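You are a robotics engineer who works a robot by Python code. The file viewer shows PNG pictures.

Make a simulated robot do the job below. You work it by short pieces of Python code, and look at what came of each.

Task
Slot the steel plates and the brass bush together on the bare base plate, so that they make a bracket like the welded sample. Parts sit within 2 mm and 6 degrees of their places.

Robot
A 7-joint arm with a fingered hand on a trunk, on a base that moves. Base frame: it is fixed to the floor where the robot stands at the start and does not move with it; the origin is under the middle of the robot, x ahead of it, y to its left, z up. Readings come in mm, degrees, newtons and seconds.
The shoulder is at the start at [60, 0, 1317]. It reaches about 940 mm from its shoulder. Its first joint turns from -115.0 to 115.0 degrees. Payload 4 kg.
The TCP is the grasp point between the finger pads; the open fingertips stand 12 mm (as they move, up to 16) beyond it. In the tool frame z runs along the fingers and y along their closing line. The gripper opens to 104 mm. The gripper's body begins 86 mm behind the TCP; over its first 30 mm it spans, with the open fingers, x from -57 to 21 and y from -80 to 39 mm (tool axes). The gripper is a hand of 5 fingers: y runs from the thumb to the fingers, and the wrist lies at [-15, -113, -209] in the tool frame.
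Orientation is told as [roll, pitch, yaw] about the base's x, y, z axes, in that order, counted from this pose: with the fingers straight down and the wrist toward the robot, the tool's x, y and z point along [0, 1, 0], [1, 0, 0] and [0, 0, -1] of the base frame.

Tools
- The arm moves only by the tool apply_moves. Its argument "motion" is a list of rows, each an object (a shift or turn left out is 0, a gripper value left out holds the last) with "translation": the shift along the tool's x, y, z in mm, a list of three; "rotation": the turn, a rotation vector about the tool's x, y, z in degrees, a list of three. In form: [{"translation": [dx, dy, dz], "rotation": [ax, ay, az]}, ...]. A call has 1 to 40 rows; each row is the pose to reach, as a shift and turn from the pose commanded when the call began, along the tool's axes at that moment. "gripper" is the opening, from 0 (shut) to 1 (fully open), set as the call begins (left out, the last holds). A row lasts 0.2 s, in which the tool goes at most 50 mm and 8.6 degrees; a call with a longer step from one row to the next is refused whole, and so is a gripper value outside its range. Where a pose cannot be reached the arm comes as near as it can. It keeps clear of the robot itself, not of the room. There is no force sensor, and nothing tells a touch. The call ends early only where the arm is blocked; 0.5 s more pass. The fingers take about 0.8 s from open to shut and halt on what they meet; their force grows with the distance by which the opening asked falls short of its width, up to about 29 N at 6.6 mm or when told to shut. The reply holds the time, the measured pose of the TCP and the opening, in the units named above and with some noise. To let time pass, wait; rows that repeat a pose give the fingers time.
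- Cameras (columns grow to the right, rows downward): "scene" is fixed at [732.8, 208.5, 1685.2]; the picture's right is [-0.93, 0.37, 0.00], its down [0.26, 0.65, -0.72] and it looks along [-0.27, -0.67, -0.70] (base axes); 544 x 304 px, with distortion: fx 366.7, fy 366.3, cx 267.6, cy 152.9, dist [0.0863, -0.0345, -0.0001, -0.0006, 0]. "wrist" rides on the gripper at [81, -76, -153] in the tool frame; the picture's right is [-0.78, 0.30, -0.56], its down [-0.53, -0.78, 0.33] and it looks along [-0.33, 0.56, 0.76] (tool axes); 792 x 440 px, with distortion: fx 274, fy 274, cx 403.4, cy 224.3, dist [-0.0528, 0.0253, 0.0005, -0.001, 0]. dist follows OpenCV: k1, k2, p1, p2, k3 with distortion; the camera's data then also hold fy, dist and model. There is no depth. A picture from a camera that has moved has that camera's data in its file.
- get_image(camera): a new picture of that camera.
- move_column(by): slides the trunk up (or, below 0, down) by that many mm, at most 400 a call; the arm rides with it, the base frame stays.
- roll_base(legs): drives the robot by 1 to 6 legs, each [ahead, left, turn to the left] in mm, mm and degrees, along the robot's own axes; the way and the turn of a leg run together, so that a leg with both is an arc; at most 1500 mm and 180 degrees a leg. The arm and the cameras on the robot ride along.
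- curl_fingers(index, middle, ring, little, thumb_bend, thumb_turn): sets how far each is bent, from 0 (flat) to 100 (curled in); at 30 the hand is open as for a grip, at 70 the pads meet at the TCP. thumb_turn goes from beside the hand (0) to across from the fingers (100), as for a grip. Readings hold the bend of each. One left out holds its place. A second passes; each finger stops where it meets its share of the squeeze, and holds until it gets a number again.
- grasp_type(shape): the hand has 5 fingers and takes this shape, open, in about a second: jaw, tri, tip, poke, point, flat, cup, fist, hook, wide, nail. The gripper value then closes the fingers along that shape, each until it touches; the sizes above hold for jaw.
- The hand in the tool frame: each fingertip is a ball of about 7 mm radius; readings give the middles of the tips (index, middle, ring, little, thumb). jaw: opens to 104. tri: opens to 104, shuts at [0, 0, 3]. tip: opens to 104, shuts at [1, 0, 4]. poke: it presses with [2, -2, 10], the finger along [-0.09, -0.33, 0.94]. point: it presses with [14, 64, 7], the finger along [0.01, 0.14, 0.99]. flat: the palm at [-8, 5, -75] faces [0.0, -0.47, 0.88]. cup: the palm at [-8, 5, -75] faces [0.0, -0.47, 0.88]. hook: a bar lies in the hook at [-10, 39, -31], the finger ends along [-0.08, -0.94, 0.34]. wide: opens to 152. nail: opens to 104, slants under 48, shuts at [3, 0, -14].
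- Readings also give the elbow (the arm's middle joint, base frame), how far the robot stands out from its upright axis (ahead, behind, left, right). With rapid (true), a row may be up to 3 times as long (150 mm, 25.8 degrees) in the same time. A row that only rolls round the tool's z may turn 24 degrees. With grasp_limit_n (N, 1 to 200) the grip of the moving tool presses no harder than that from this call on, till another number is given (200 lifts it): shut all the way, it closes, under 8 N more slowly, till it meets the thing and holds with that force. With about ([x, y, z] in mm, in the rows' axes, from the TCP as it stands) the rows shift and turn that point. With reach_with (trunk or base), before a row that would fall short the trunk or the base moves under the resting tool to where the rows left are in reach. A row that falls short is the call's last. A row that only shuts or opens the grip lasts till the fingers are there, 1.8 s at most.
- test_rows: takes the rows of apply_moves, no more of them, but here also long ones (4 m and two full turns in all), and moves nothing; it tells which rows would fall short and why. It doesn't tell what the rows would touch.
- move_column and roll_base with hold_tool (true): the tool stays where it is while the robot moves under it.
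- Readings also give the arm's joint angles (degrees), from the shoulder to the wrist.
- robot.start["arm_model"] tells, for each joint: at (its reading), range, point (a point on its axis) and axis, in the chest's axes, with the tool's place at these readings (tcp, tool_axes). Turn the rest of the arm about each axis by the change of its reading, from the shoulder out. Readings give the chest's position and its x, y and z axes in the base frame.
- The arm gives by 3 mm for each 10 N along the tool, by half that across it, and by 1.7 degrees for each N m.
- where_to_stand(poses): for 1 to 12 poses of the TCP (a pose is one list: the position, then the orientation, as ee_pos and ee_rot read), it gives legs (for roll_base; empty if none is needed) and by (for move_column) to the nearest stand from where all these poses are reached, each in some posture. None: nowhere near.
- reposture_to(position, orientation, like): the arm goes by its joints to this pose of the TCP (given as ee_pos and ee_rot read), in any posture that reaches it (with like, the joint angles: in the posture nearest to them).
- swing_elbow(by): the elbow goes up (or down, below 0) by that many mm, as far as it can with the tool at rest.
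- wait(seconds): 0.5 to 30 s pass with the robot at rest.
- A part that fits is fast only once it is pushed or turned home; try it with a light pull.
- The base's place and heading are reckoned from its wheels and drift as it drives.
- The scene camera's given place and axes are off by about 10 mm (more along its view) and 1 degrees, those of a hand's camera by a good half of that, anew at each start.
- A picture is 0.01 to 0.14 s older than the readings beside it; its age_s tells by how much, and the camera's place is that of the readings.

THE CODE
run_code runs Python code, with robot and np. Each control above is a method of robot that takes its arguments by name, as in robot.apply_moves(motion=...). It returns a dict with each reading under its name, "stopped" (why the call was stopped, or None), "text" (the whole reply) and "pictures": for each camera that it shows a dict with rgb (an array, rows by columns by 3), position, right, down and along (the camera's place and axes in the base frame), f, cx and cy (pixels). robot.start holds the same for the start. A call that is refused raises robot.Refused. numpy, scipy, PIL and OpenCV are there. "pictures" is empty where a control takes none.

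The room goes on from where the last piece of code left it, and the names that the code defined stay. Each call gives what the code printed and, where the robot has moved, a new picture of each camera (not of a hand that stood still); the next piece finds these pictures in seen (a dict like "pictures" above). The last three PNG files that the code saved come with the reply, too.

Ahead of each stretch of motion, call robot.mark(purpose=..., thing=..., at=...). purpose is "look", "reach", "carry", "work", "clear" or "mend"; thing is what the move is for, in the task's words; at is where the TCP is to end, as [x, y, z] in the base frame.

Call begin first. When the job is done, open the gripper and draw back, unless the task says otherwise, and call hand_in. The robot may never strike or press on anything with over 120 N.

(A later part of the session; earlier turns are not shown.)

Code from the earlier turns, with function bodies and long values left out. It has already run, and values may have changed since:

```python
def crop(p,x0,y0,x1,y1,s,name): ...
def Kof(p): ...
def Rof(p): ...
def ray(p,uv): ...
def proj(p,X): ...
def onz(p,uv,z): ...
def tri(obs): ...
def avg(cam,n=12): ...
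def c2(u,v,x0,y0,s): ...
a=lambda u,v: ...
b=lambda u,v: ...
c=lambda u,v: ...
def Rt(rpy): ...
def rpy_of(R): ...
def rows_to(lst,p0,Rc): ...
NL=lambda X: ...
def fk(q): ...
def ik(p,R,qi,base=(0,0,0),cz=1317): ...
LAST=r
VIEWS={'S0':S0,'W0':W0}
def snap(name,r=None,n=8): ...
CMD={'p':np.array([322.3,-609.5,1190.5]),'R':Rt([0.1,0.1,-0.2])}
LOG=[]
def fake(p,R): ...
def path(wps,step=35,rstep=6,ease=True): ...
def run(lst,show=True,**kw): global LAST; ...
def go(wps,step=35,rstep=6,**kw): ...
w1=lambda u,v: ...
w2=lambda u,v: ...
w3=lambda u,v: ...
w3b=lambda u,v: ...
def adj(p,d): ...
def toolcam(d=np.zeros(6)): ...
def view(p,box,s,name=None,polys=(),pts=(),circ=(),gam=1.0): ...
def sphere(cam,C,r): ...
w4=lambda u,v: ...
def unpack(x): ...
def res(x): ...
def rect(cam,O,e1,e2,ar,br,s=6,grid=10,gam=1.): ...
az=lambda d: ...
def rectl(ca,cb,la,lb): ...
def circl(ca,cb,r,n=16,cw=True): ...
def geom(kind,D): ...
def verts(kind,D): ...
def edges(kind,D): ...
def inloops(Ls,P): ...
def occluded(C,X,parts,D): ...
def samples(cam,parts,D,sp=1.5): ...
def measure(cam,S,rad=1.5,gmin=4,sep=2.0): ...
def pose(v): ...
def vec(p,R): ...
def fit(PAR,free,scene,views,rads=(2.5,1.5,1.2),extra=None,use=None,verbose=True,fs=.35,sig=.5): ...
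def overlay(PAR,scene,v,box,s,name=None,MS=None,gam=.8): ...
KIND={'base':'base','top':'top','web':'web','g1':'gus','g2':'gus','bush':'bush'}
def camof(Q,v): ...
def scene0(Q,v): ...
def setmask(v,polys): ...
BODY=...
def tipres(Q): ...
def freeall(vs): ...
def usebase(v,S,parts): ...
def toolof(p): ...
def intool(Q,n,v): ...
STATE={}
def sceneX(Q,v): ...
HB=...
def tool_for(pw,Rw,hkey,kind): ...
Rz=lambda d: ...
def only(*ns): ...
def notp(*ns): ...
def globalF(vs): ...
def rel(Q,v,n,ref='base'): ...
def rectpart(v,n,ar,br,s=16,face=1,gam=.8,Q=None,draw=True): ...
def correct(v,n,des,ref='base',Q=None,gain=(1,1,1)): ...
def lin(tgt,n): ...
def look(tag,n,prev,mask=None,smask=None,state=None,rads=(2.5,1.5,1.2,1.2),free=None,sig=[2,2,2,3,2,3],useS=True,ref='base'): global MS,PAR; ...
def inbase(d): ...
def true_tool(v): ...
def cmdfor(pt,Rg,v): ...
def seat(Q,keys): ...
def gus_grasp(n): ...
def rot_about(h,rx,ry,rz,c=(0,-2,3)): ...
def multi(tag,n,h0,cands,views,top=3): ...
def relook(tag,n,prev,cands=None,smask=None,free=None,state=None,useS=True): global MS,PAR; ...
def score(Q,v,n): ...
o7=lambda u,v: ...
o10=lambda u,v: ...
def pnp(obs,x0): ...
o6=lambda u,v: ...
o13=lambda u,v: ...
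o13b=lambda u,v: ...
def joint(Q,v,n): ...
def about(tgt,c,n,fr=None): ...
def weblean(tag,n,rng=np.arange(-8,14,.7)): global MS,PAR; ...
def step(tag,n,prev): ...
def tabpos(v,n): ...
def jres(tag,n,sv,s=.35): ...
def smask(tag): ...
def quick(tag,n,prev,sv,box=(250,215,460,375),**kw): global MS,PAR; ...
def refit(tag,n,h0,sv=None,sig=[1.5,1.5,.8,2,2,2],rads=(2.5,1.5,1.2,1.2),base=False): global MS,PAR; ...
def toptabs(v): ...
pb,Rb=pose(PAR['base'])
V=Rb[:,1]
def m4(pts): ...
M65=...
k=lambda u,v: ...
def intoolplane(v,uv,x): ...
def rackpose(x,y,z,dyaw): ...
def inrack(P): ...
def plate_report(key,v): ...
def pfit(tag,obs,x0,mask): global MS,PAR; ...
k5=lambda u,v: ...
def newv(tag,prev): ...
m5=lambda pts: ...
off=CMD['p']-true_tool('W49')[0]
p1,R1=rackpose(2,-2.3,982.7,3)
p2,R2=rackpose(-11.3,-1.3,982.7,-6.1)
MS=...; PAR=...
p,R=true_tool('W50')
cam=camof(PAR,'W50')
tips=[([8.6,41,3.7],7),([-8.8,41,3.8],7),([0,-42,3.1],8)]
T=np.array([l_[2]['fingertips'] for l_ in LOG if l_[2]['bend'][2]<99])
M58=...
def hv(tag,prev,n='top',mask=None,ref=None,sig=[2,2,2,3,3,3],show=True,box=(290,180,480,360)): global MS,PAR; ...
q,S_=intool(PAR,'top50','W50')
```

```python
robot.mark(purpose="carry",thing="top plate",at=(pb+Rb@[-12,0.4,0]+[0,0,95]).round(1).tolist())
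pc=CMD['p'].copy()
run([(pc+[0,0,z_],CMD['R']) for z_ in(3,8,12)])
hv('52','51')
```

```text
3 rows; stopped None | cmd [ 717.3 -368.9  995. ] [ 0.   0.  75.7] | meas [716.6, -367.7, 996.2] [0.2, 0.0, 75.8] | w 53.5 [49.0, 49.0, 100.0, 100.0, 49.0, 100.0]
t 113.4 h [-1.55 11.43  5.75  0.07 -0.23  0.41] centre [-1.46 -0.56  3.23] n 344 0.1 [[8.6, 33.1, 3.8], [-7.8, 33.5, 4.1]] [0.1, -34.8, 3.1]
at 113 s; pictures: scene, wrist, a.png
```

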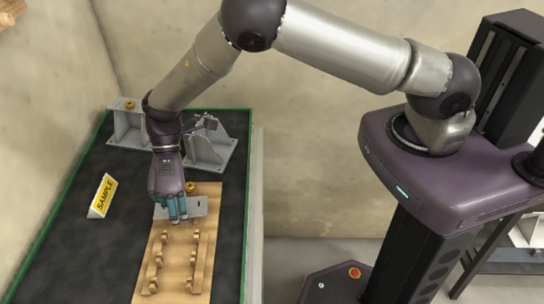

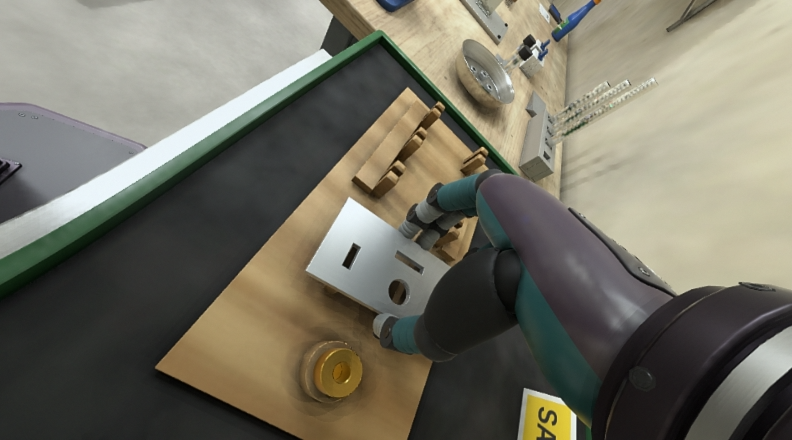

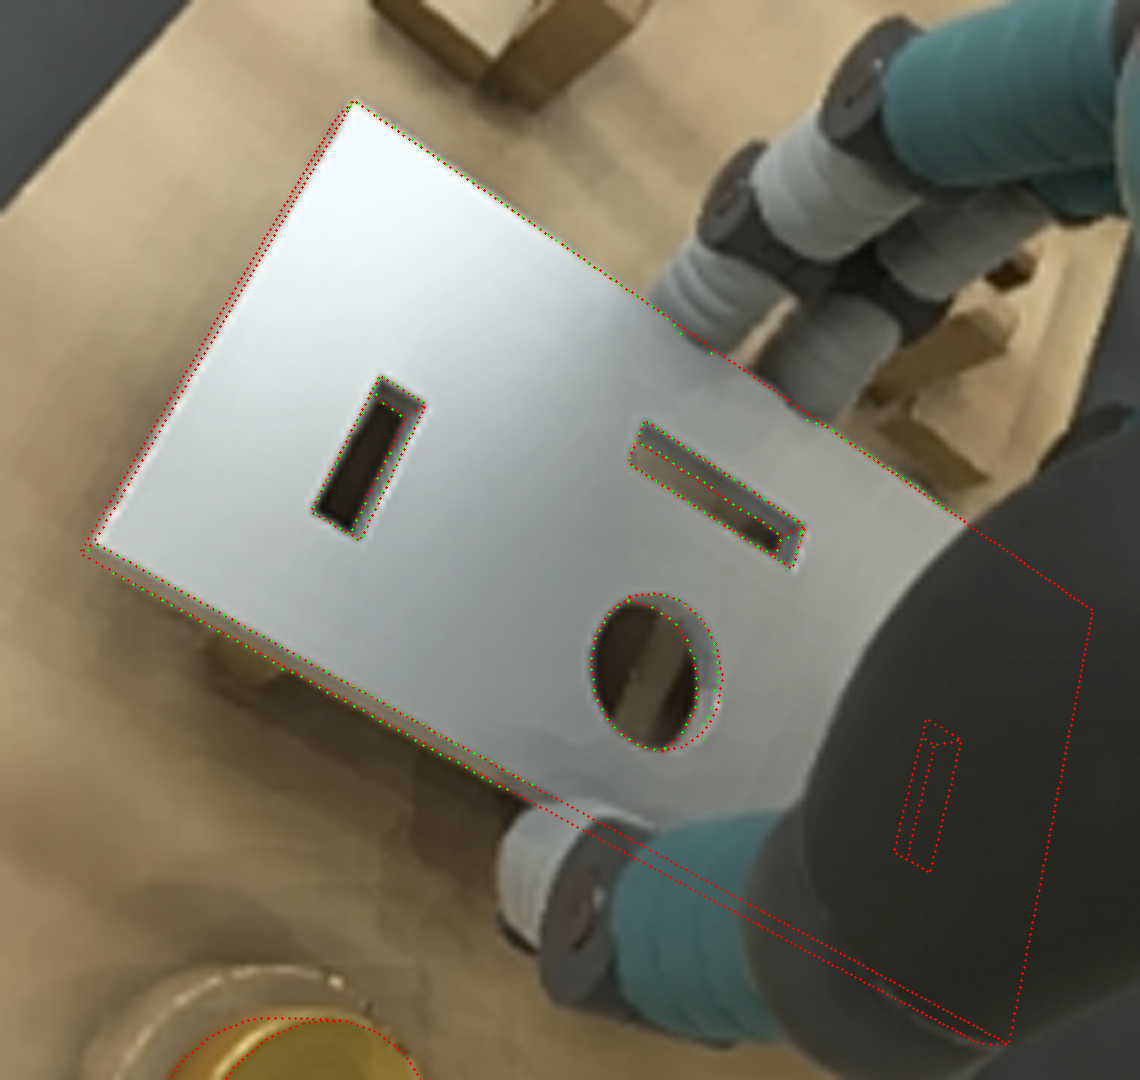

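```python
pc=CMD['p'].copy()
run([(pc+[0,0,z_],CMD['R']) for z_ in(4,10,15,18)])
hv('53','52',show=False)
```

```text
4 rows; stopped None | cmd [ 717.3 -368.9 1013. ] [ 0.   0.  75.7] | meas [717.3, -369.0, 1013.4] [0.2, 0.0, 75.8] | w 53.5 [49.0, 49.0, 100.0, 100.0, 49.0, 100.0]
t 114.6 h [-1.47 11.44  5.73 -0.01 -0.09  0.43] centre [-1.38 -0.56  3.23] n 333 0.1 [[8.6, 33.1, 3.8], [-7.8, 33.5, 4.1]] [0.1, -34.8, 3.1]
at 115 s; pictures: scene, wrist
```

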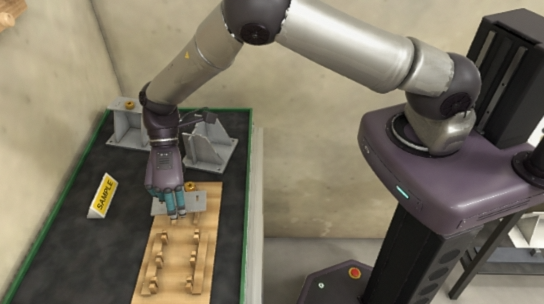

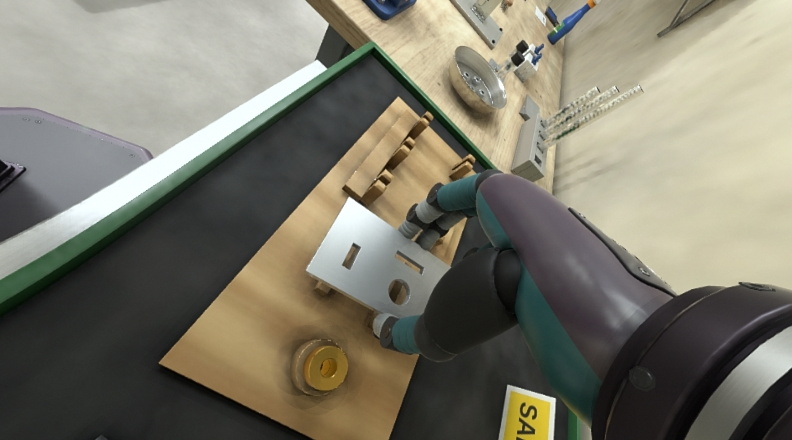

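```python
ZS=PAR['H']+0.45   # seated height of the top plate in my model
des=np.array([0.1,0.39,ZS+5.9+6,0,0,-0.15])
pw_,Rw_=pose(inbase(des));ph,Rh=tool_for(pw_,Rw_,'h_53','top');print(ph.round(1),rpy_of(Rh).round(1))
ph=ph-[0,0.5,1.0]
wps=[(np.array([713,-385,1060.]),Rt([0,0,63])),(np.array([690,-442,1092.]),Rt([0,0,33])),(np.array([634,-538,1093.]),Rt([0,0,-20])),(ph+[1,1.5,7],Rh),(ph,Rh)]
lst=path(wps,step=28,rstep=6.5)
print(len(lst),robot.test_rows(motion=rows_to(lst,CMD['p'],CMD['R']))['text'][:200])
run(lst)
hv('54','53',show=False)
PAR,MS=fit(PAR,{'dW54':(np.zeros(6),[.8,.8,.8,.12,.12,.12])},sceneX,['W54'],rads=(2.5,1.5,1.2),use=lambda v,S,parts:usebase(v,S,parts)&(S['part']!='top'),verbose=True)
print(rel(PAR,'W54','top').round(2))
overlay(PAR,sceneX,'W54',(230,170,480,390),5,'a.png',MS)
overlay(PAR,sceneX,'S54',(165,95,255,185),12,'b.png',None)
```

```text
[ 615.9 -564.1 1075.2] [  0.1   0.  -35.1]
19 every row is in reach
fingertips at the last pose, as now bent (base frame): [[649.0, -577.0, 1072.0], [639.0, -590.0, 1071.0], [597.0, -582.0, 1140.0], [590.0, -592.0, 1145.0], [587.0, -544.0, 1072.0
19 rows; stopped None | cmd [ 615.9 -564.6 1074.2] [  0.1   0.  -35.1] | meas [615.3, -564.6, 1077.3] [0.2, 0.1, -34.8] | w 53.0 [49.0, 49.0, 100.0, 100.0, 50.0, 100.0]
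t 118.9 h [-1.56 11.58  6.6   0.17  1.93  1.32] centre [-1.37 -0.41  4.06] n 311 0.09 [[8.6, 33.1, 3.8], [-9.0, 33.5, 4.6]] [0.1, -34.8, 3.1]
W54 635 med 0.14; 

dW54 [ 0.69 -0.28 -0.02 -0.12  0.05 -0.02] [0.22 0.26 0.18 0.06 0.06 0.03]
[  1.17  -0.07 102.2    2.1    0.55  -0.86]
at 119 s; pictures: scene, wrist, a.png, b.png
```

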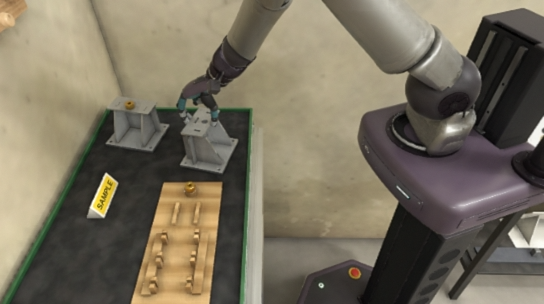

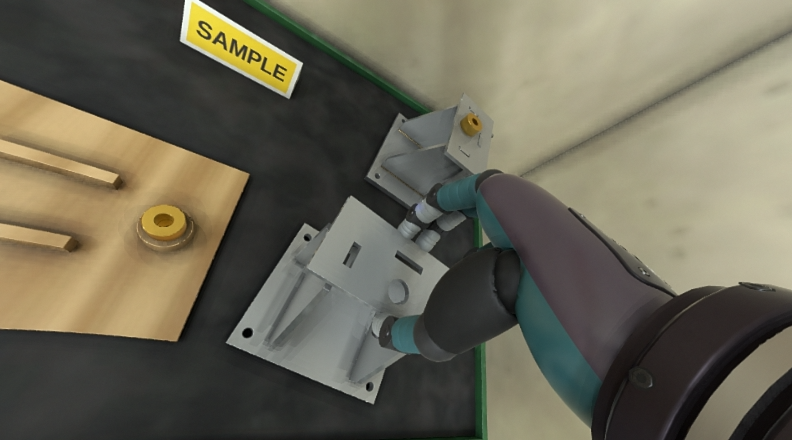

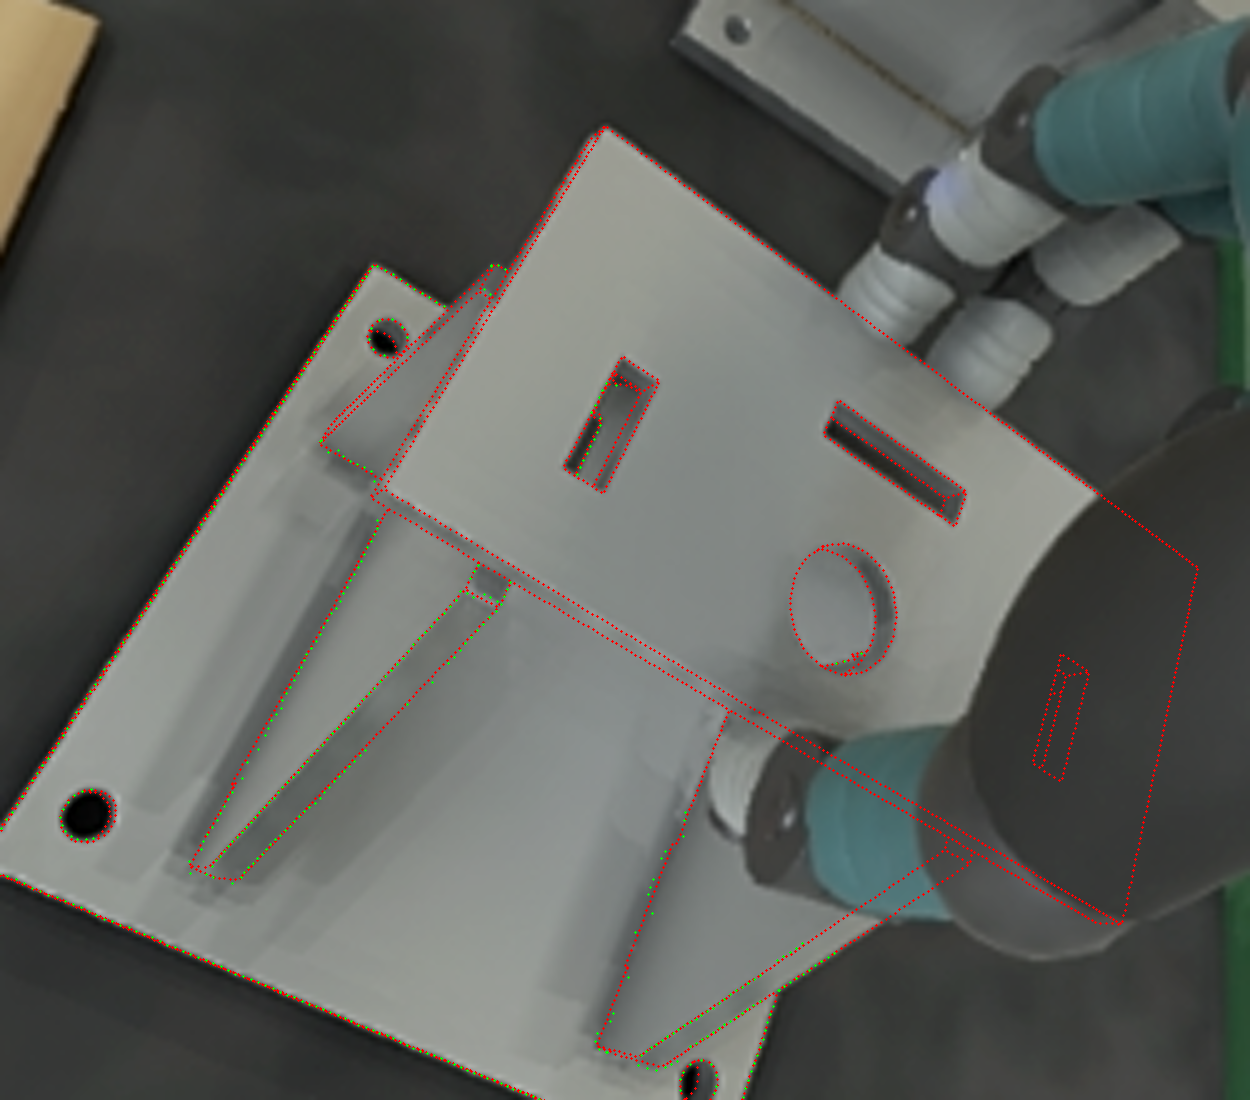

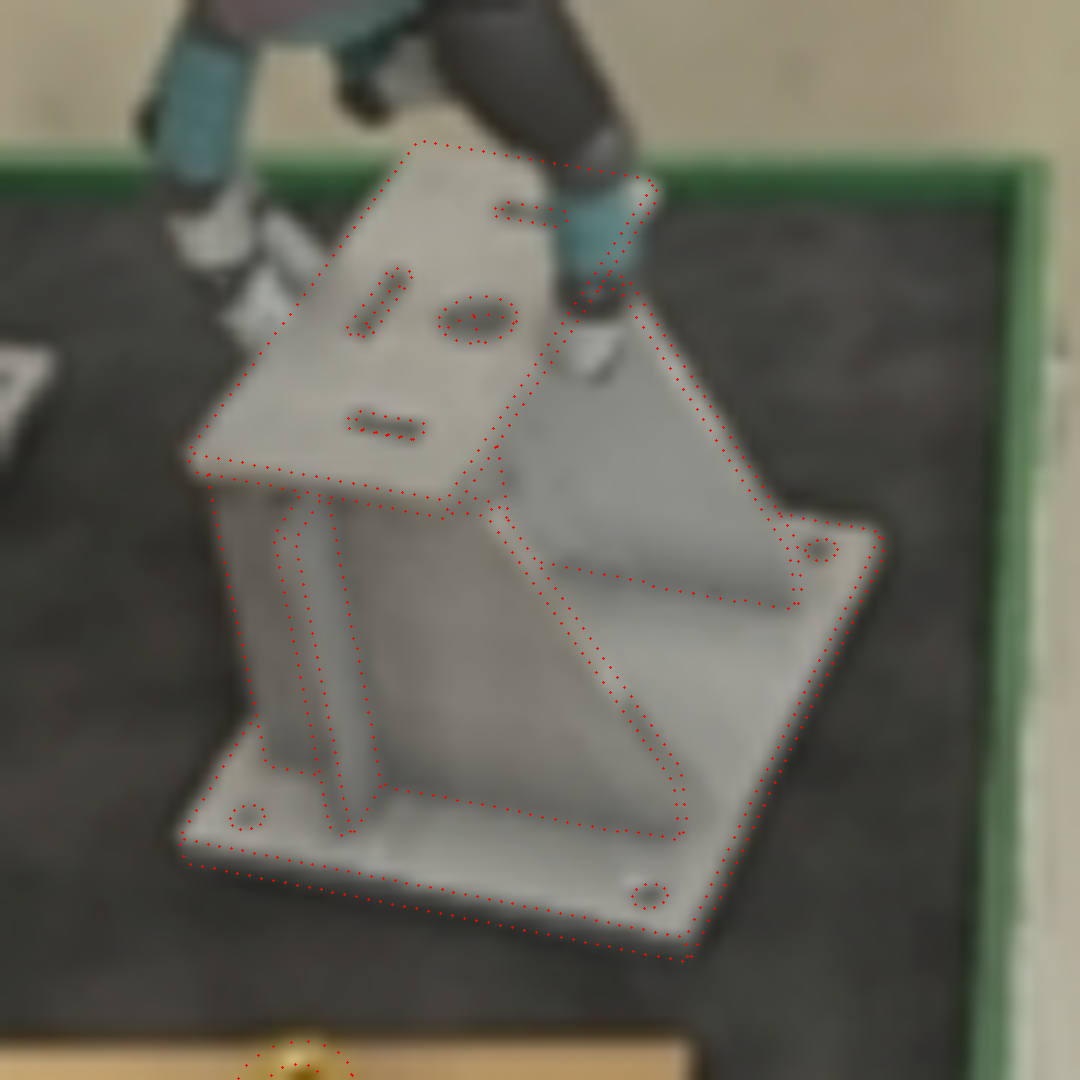

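```python
def smask2(tag):
    d=proj(camof(PAR,'S'+tag),toolof(VIEWS['W'+tag])[0])-proj(camof(PAR,'S54'),toolof(VIEWS['W54'])[0])
    k12=lambda pts:np.array([c2(a_,b_,165,95,12) for a_,b_ in pts])+d
    setmask('S'+tag,[k12([(130,-100),(560,-100),(660,130),(660,270),(635,390),(550,390),(535,200),(420,110),(330,130),(345,250),(260,370),(200,340),(130,130)])])
def slots(v,Q=None):
    Q=Q or PAR;parts=sceneX(Q,v)[1];pt_,Rt_=parts['top'][1];o=[]
    for n,l,sl in(('g2',[-Q['gt'],0,Q['H']+Q['ht']],[-Q['gt'],Q['gv'],0]),('g1',[-Q['gt'],0,Q['H']+Q['ht']],[-Q['gt'],-Q['gv'],0]),('web',[0,0,Q['H']+Q['ht']],[0,0,0])):
        p,R=parts[n][1];o.append(-(Rt_.T@(p+R@l-pt_)-sl))
    return np.array(o)   # slot mouth minus tab top, in the plate's axes: A, B, web
def tfit(tag,loose=False,views=None,show=True):
    global PAR,MS
    smask2(tag);key=STATE[tag]['top']
    Fq={key:(None,[2,2,2,3,3,3]),'dW'+tag:(np.zeros(6),[.8,.8,.8,.12,.12,.12])}
    if loose: Fq.update({'webP':(P42['webP'],[.2,.2,.03,.4,.05,.3]),'g1P':(P42['g1P'],[.2,.2,.03,.4,.1,.4]),'g2P':(P42['g2P'],[.2,.2,.03,.4,.1,.4])})
    PAR,MS=fit(PAR,Fq,sceneX,views or['W'+tag,'S'+tag],rads=(2,1.5,1.2,1.2),use=lambda v,S,parts:usebase(v,S,parts)&(S['part']!='bush'),verbose=False)
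    p,R=pose(PAR[key]);R=R@HB['top']
    print('h',PAR[key].round(2),'centre',(p+R@[-12,0,2.5]).round(2),'dW',PAR['dW'+tag].round(2),'lag',(Rb.T@(true_tool('W'+tag)[0]-CMD['p'])).round(2));print('REL',rel(PAR,'W'+tag,'top').round(2));print(slots('W'+tag).round(2))
    if show: overlay(PAR,sceneX,'W'+tag,(290,190,450,350),8,'a.png',MS)
P42={k_:np.array(PAR[k_]).copy() for k_ in('webP','g1P','g2P','base')}
tfit('54',views=['W54'],show=False);tfit('54')
overlay(PAR,sceneX,'S54',(175,100,245,180),14,'b.png',MS)
view(VIEWS['W54'],(315,230,375,310),16,'c.png',gam=.8)
```

```text
h [-1.55 11.57  6.58  0.18  1.92  1.32] centre [-1.36 -0.42  4.05] dW [ 0.16  0.32 -0.22  0.01  0.14 -0.07] lag [0.41 0.11 1.96]
REL [  0.9    0.07 102.16   2.04   0.43  -0.78]
[[ 1.08  0.02  7.58]
 [ 0.24  0.33  4.61]
 [ 0.83 -0.03  6.1 ]]
h [-1.53 11.56  6.56  0.2   1.93  1.32] centre [-1.34 -0.43  4.02] dW [ 0.21  0.26 -0.21 -0.    0.13 -0.08] lag [0.43 0.1  1.98]
REL [  0.92   0.08 102.19   2.06   0.46  -0.78]
[[ 1.09  0.03  7.64]
 [ 0.26  0.34  4.65]
 [ 0.84 -0.01  6.14]]
at 119 s; pictures: a.png, b.png, c.png
```

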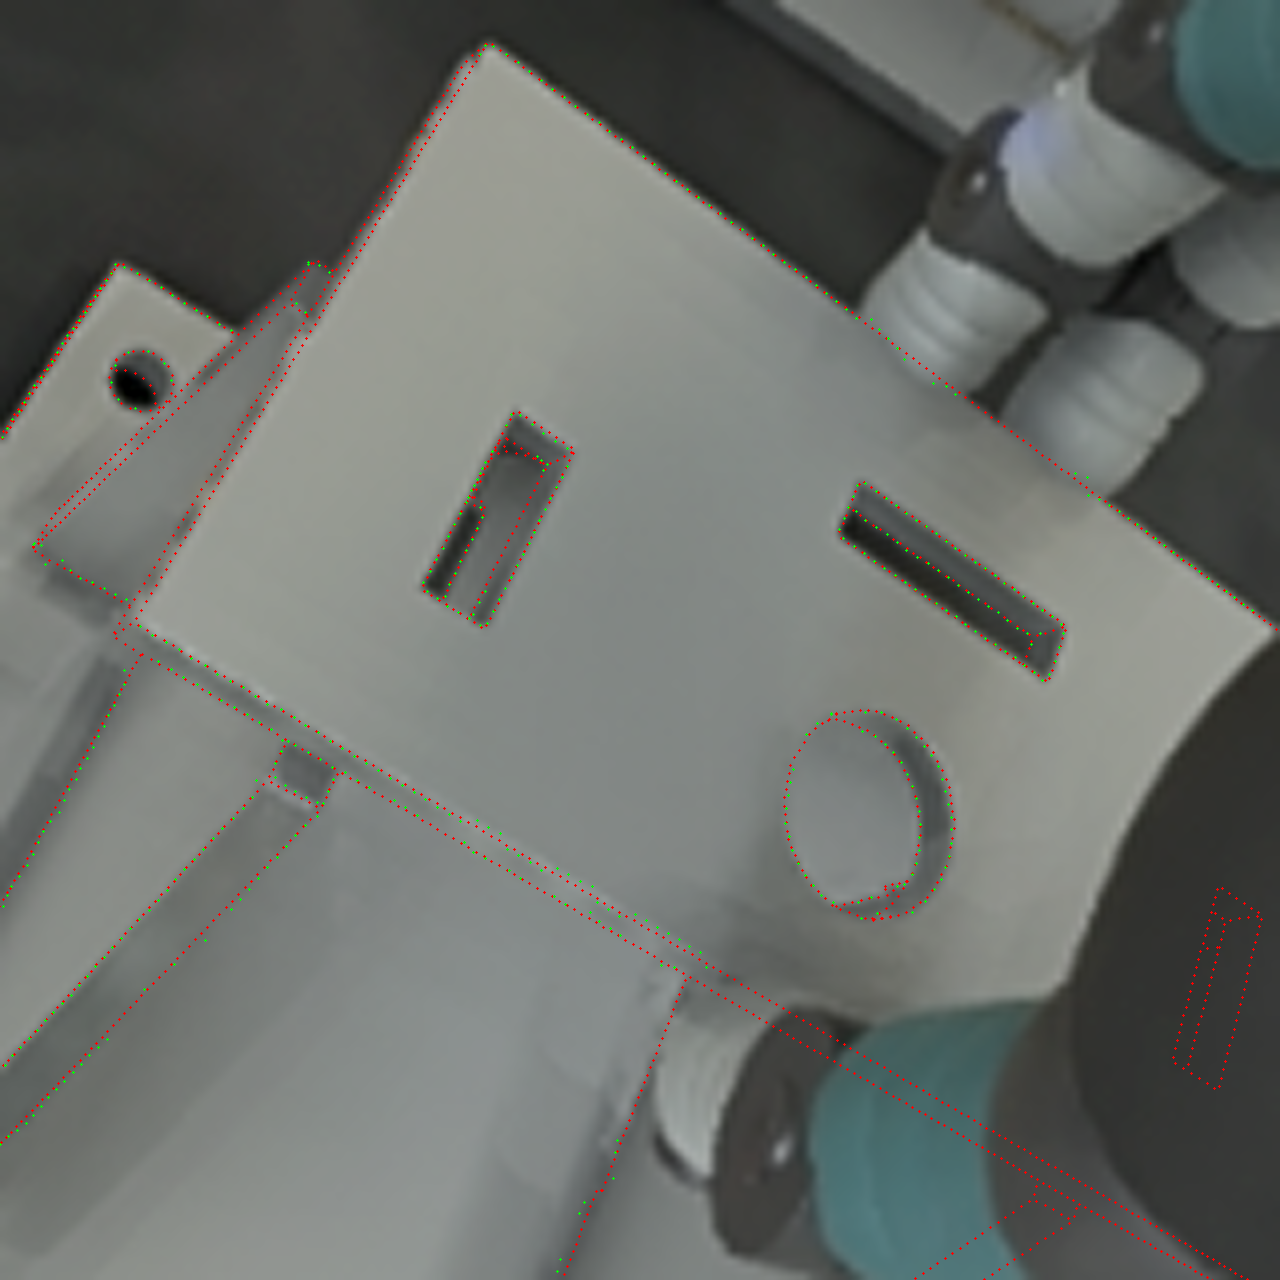

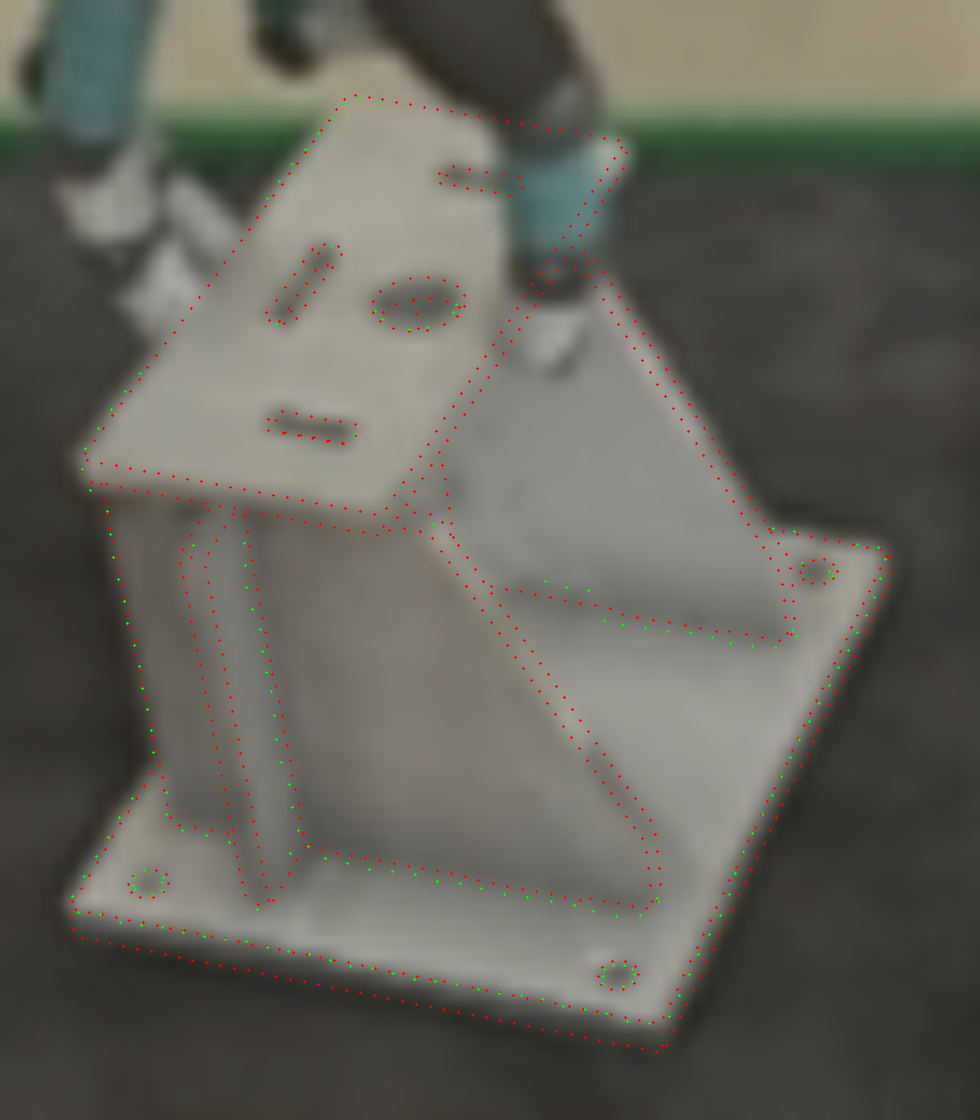

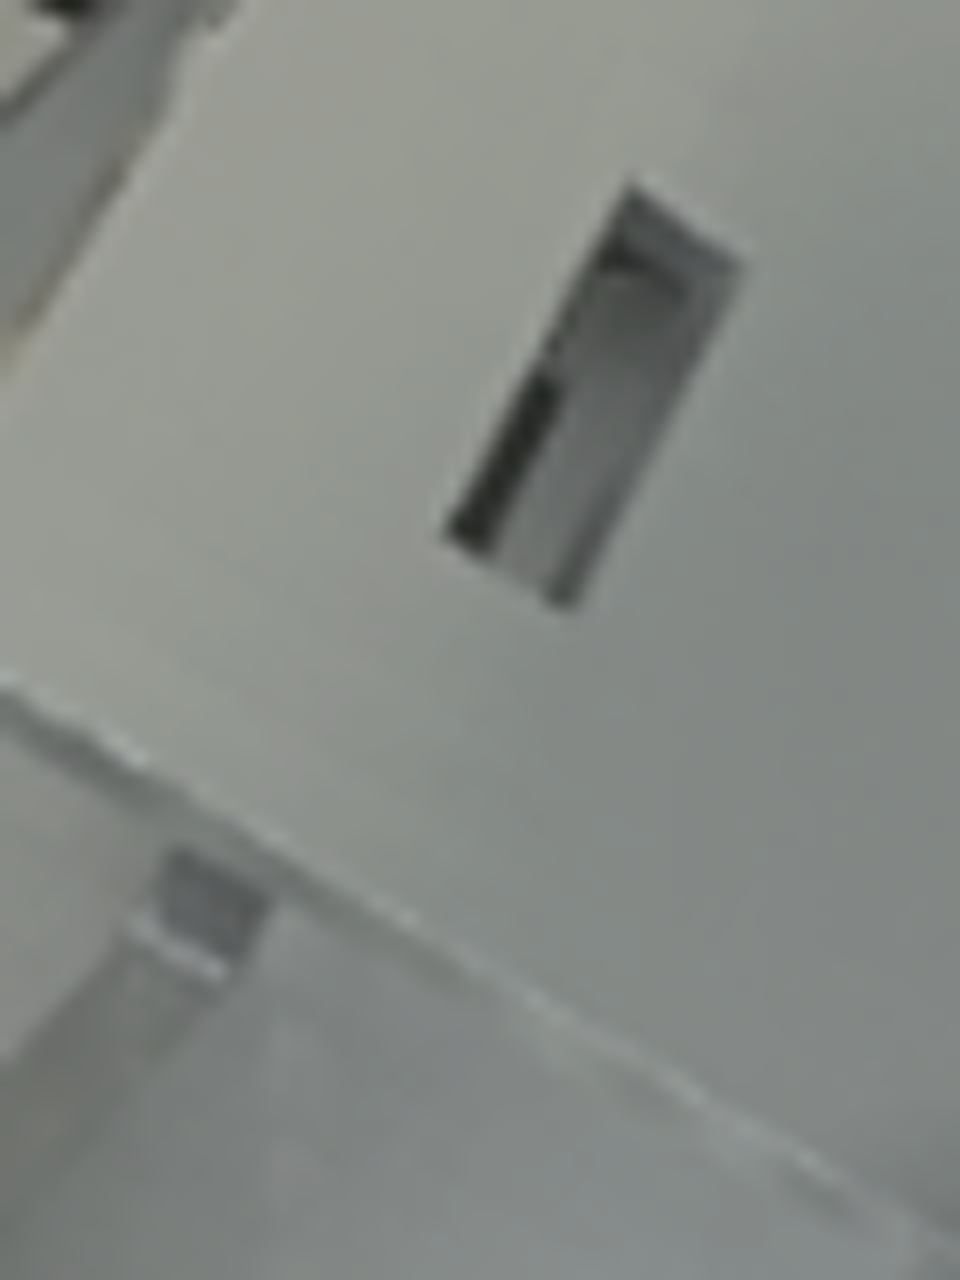

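```python
des=np.array([0.1,0.39,ZS+5.9+1.2,0,0,-0.15])
tgt=correct('W54','top',des);print((tgt[0]-CMD['p'])@Rb,rpy_of(tgt[1]))
run(lin(tgt,3))
hv('55','54',show=False);tfit('55')
view(VIEWS['W55'],(325,230,435,310),11,'c.png',gam=.8)
```

```text
[-0.869  0.337 -5.036] [ -1.972  -0.414 -34.49 ]
3 rows; stopped None | cmd [ 615.4 -563.9 1069.2] [ -2.   -0.4 -34.5] | meas [614.7, -563.5, 1070.9] [-2.0, -0.2, -34.3] | w 52.9 [49.0, 49.0, 100.0, 100.0, 50.0, 100.0]
t 120.2 h [-1.68 11.45  6.31  0.56  2.24  0.12] centre [-1.75 -0.53  3.69] n 285 0.11 [[8.6, 33.1, 3.8], [-9.0, 33.5, 4.6]] [-0.6, -34.8, 3.5]
h [-1.62 11.41  6.24  0.65  2.3   0.09] centre [-1.7  -0.56  3.6 ] dW [-0.31 -0.03  0.04 -0.03  0.03  0.02] lag [0.09 1.07 1.12]
REL [-0.39  1.18 96.76  0.3   0.54  0.98]
[[-1.4   0.31  0.97]
 [ 0.24  0.66  0.47]
 [-0.41  0.86  0.68]]
at 120 s; pictures: scene, wrist, a.png, c.png
```

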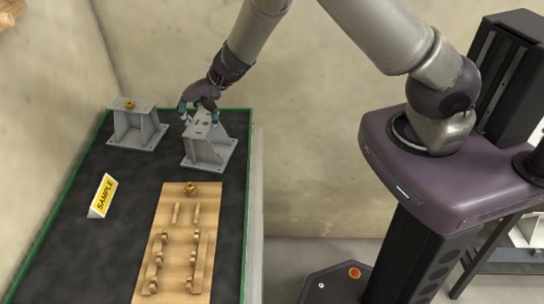

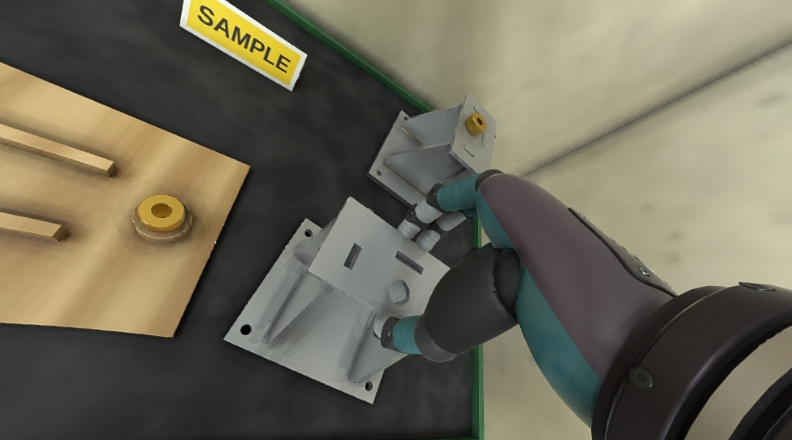

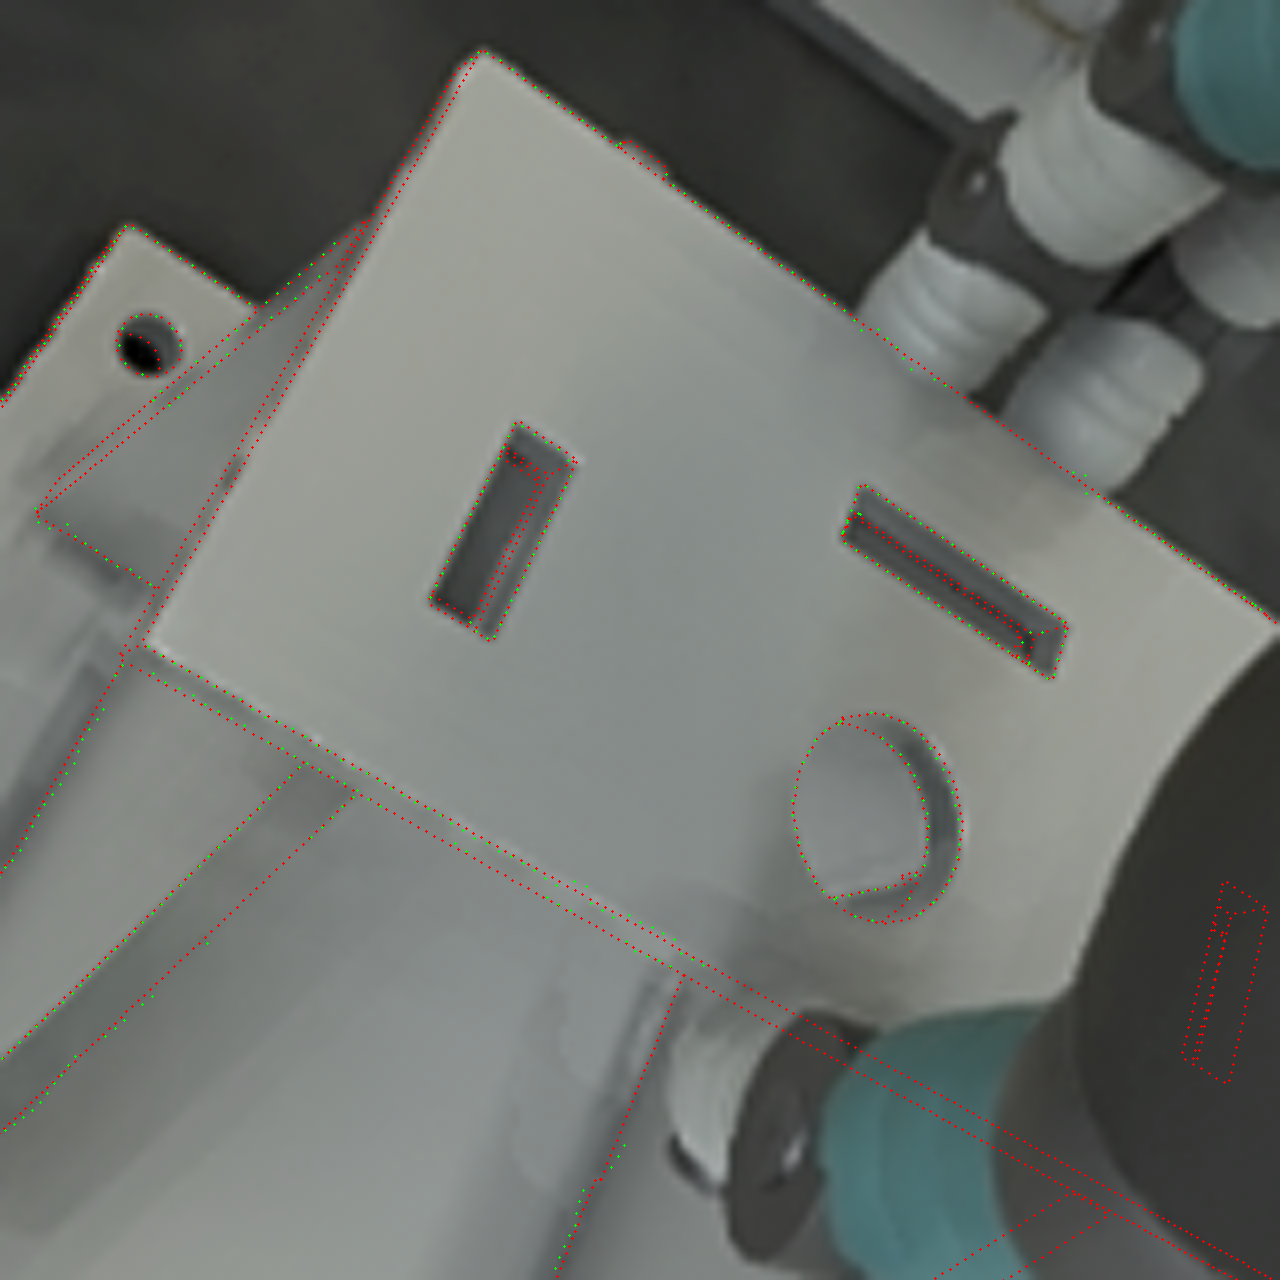

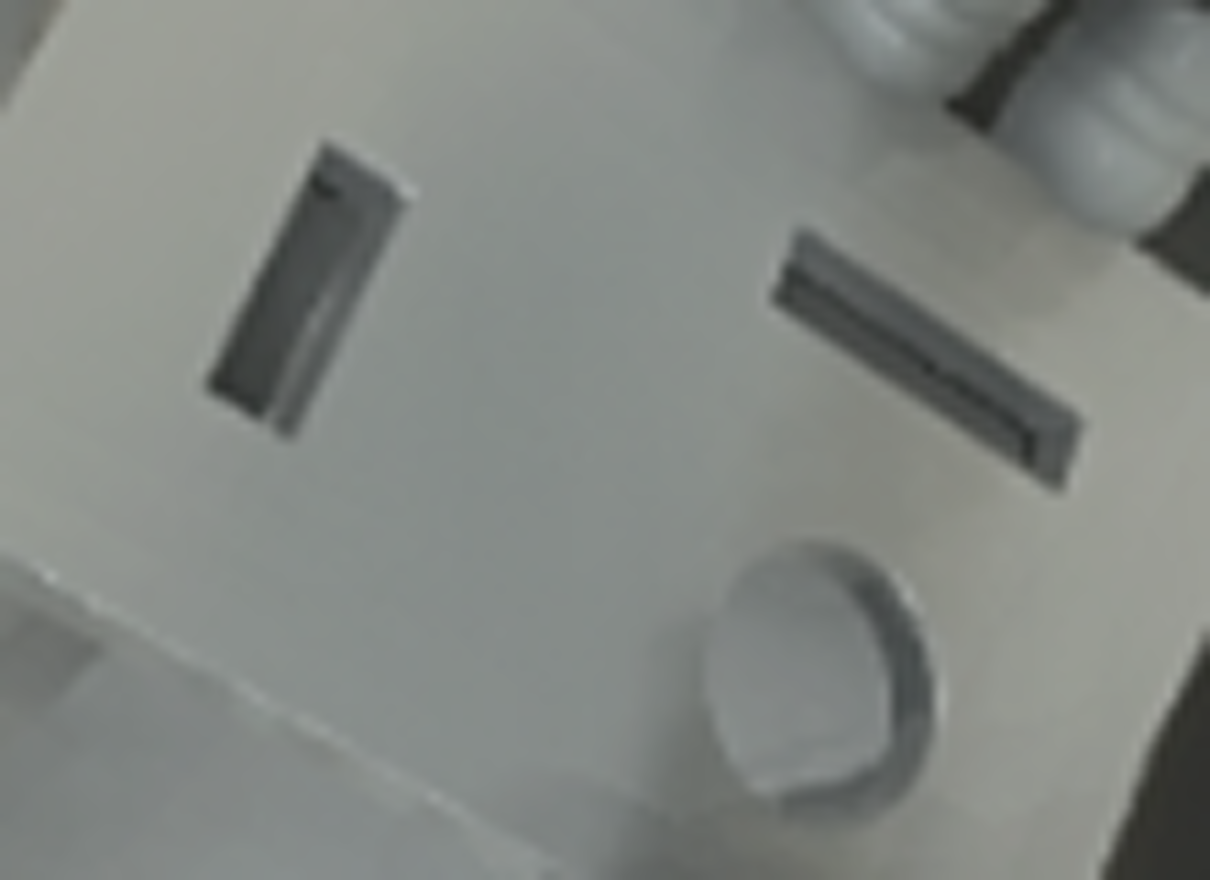

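```python
des=np.array([0.1,0.39,96.8,0.1,0.2,-0.15])
tgt=correct('W55','top',des);print((tgt[0]-CMD['p'])@Rb,rpy_of(tgt[1]))
run(lin(tgt,2))
hv('56','55',show=False);tfit('56')
view(VIEWS['W56'],(325,230,435,310),11,'c.png',gam=.8)
```

```text
[ 0.47  -0.546 -0.029] [ -2.172  -0.75  -35.62 ]
2 rows; stopped None | cmd [ 615.5 -564.6 1069.1] [ -2.2  -0.8 -35.6] | meas [615.1, -563.6, 1070.5] [-2.2, -0.7, -35.3] | w 52.9 [49.0, 49.0, 100.0, 100.0, 50.0, 100.0]
t 120.9 h [-1.64 11.48  6.32  0.49  2.28  0.04] centre [-1.74 -0.49  3.72] n 285 0.12 [[8.6, 33.1, 3.8], [-9.0, 33.5, 4.6]] [-0.6, -34.8, 3.5]
h [-1.62 11.42  6.28  0.55  2.3   0.06] centre [-1.72 -0.56  3.67] dW [-0.99  0.3  -0.72 -0.07 -0.04 -0.02] lag [0.09 1.69 0.77]
REL [ 0.12  1.02 96.45  0.12 -0.07 -0.  ]
[[-0.2   0.45  0.35]
 [ 0.05  0.82  0.09]
 [ 0.09  0.7   0.38]]
at 121 s; pictures: scene, wrist, a.png, c.png
```

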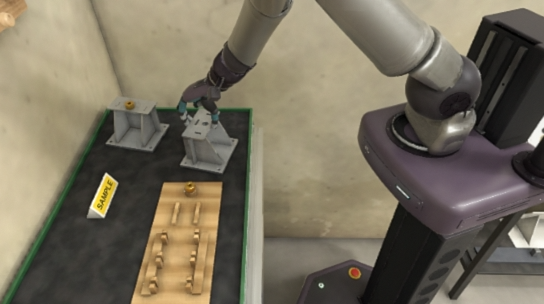

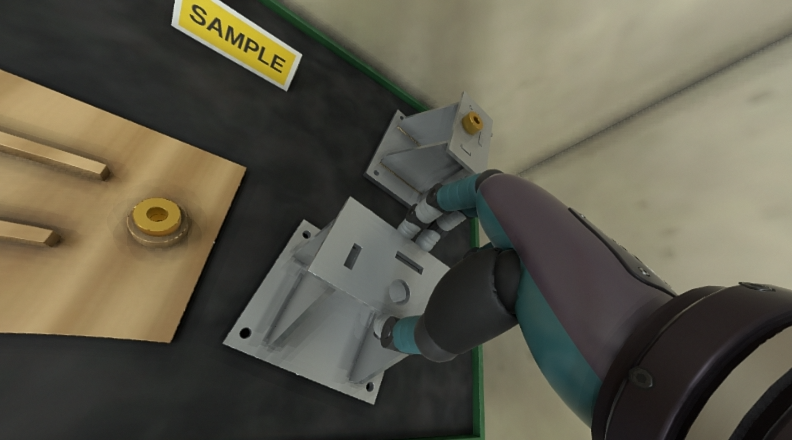

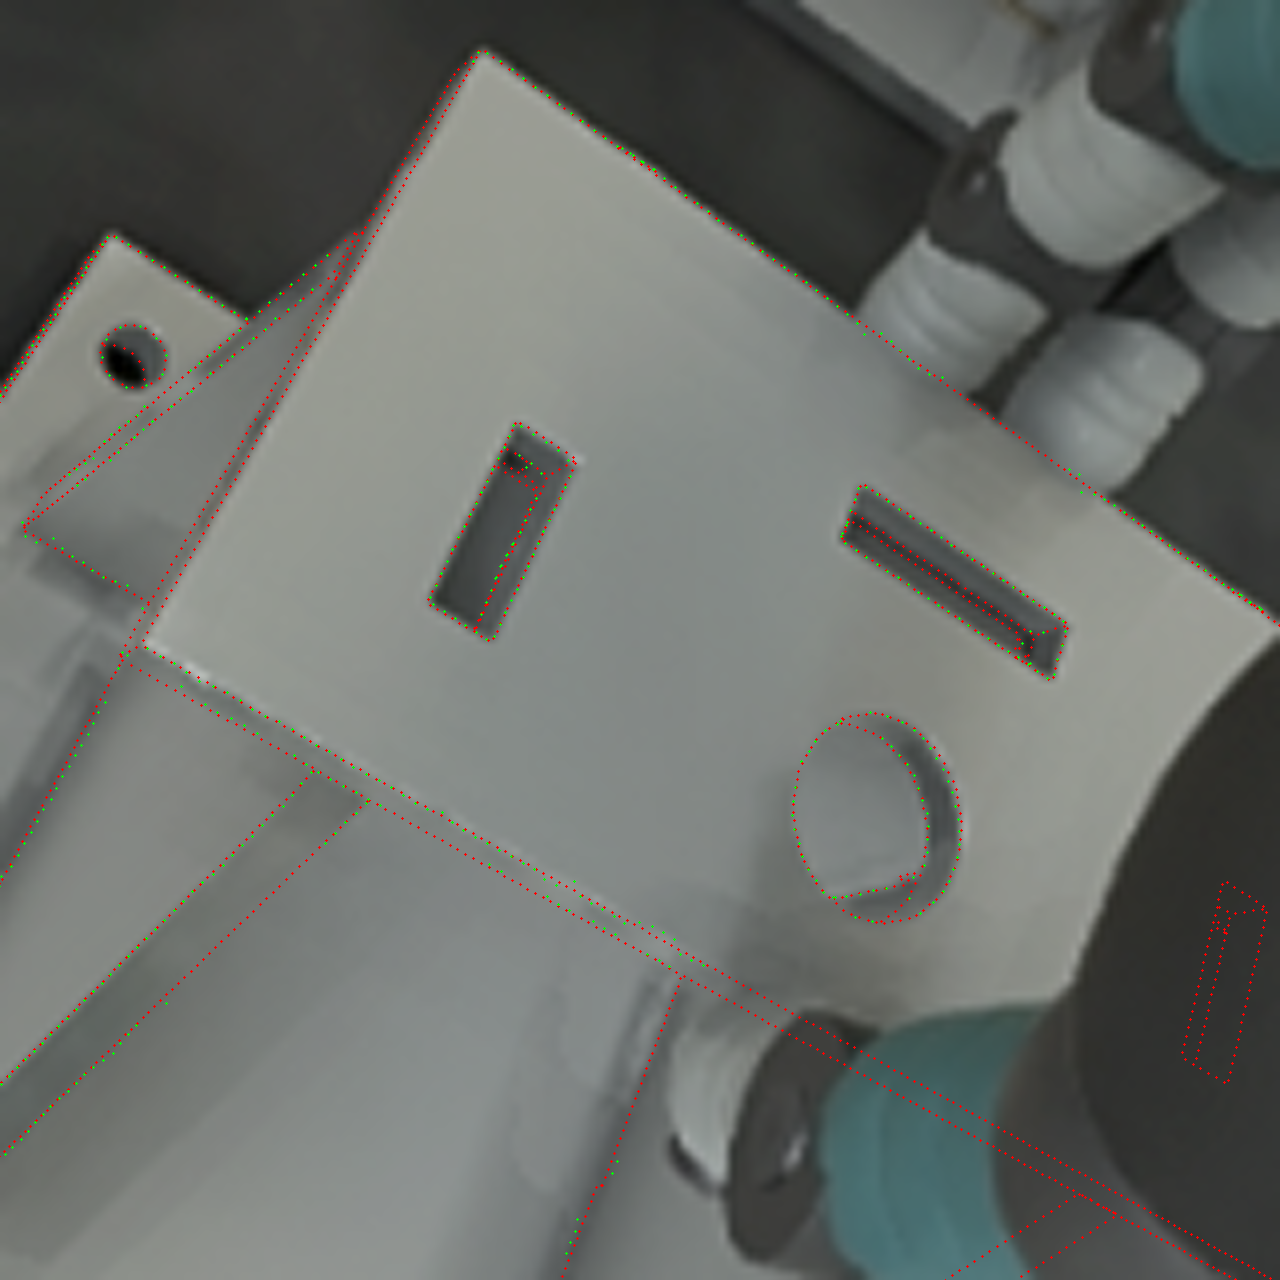

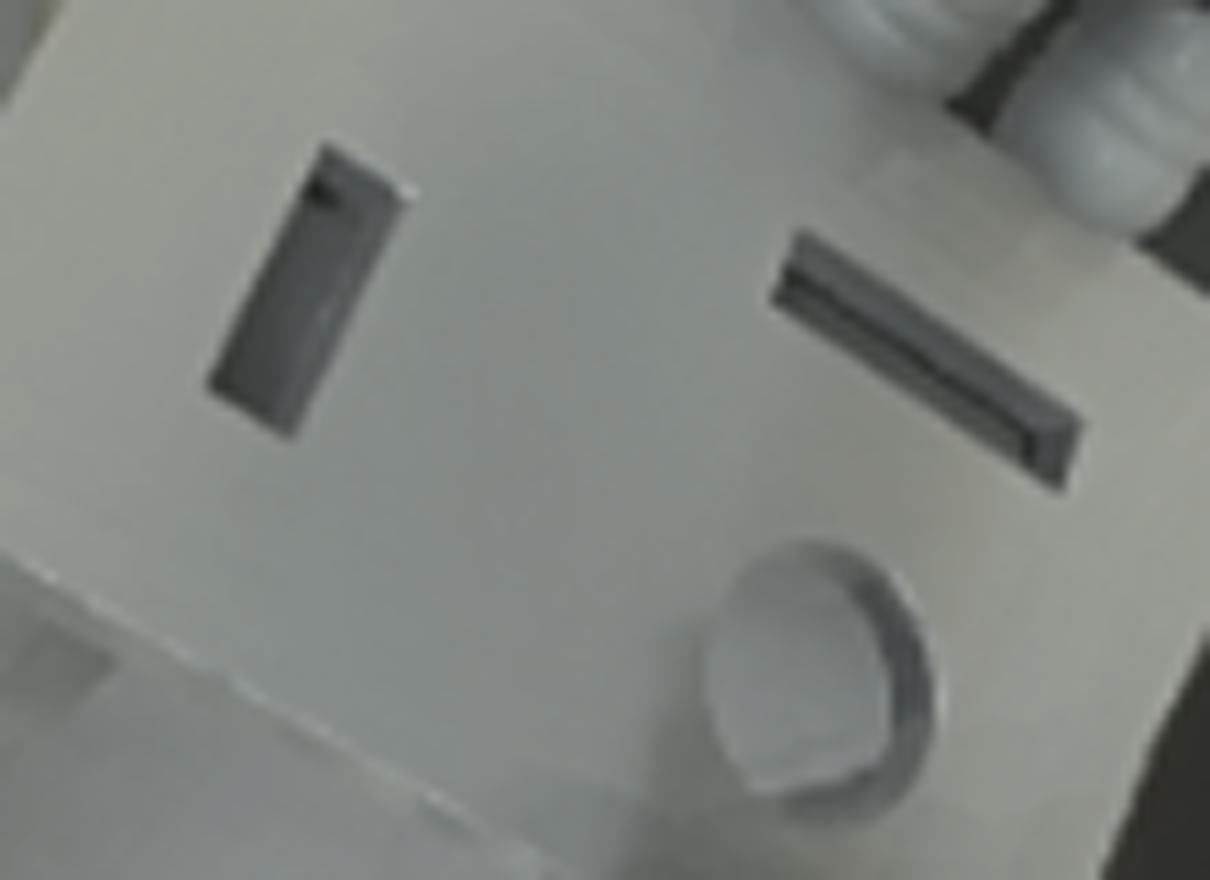

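```python
run([(CMD['p']-0.7*V,CMD['R'])])
hv('57','56',show=False);tfit('57',show=False)
view(VIEWS['W57'],(325,230,435,310),11,'c.png',gam=.8)
```

```text
1 rows; stopped None | cmd [ 615.1 -565.2 1069.1] [ -2.2  -0.8 -35.6] | meas [614.9, -563.9, 1069.1] [-2.3, -0.7, -35.3] | w 52.9 [49.0, 49.0, 100.0, 100.0, 50.0, 100.0]
t 121.3 h [-1.73 11.51  6.42  0.44  2.23  0.11] centre [-1.81 -0.47  3.83] n 296 0.11 [[8.6, 33.1, 3.8], [-9.0, 33.5, 4.6]] [-0.6, -34.8, 3.5]
h [-1.69 11.46  6.36  0.52  2.25  0.11] centre [-1.77 -0.52  3.75] dW [-0.73 -0.09  0.1  -0.08  0.05 -0.05] lag [-0.09  1.45  0.42]
REL [-0.03 -0.02 96.01 -0.03 -0.05 -0.17]
[[-0.23 -0.54 -0.19]
 [-0.21 -0.16 -0.23]
 [-0.06 -0.35 -0.06]]
at 121 s; pictures: scene, wrist, c.png
```

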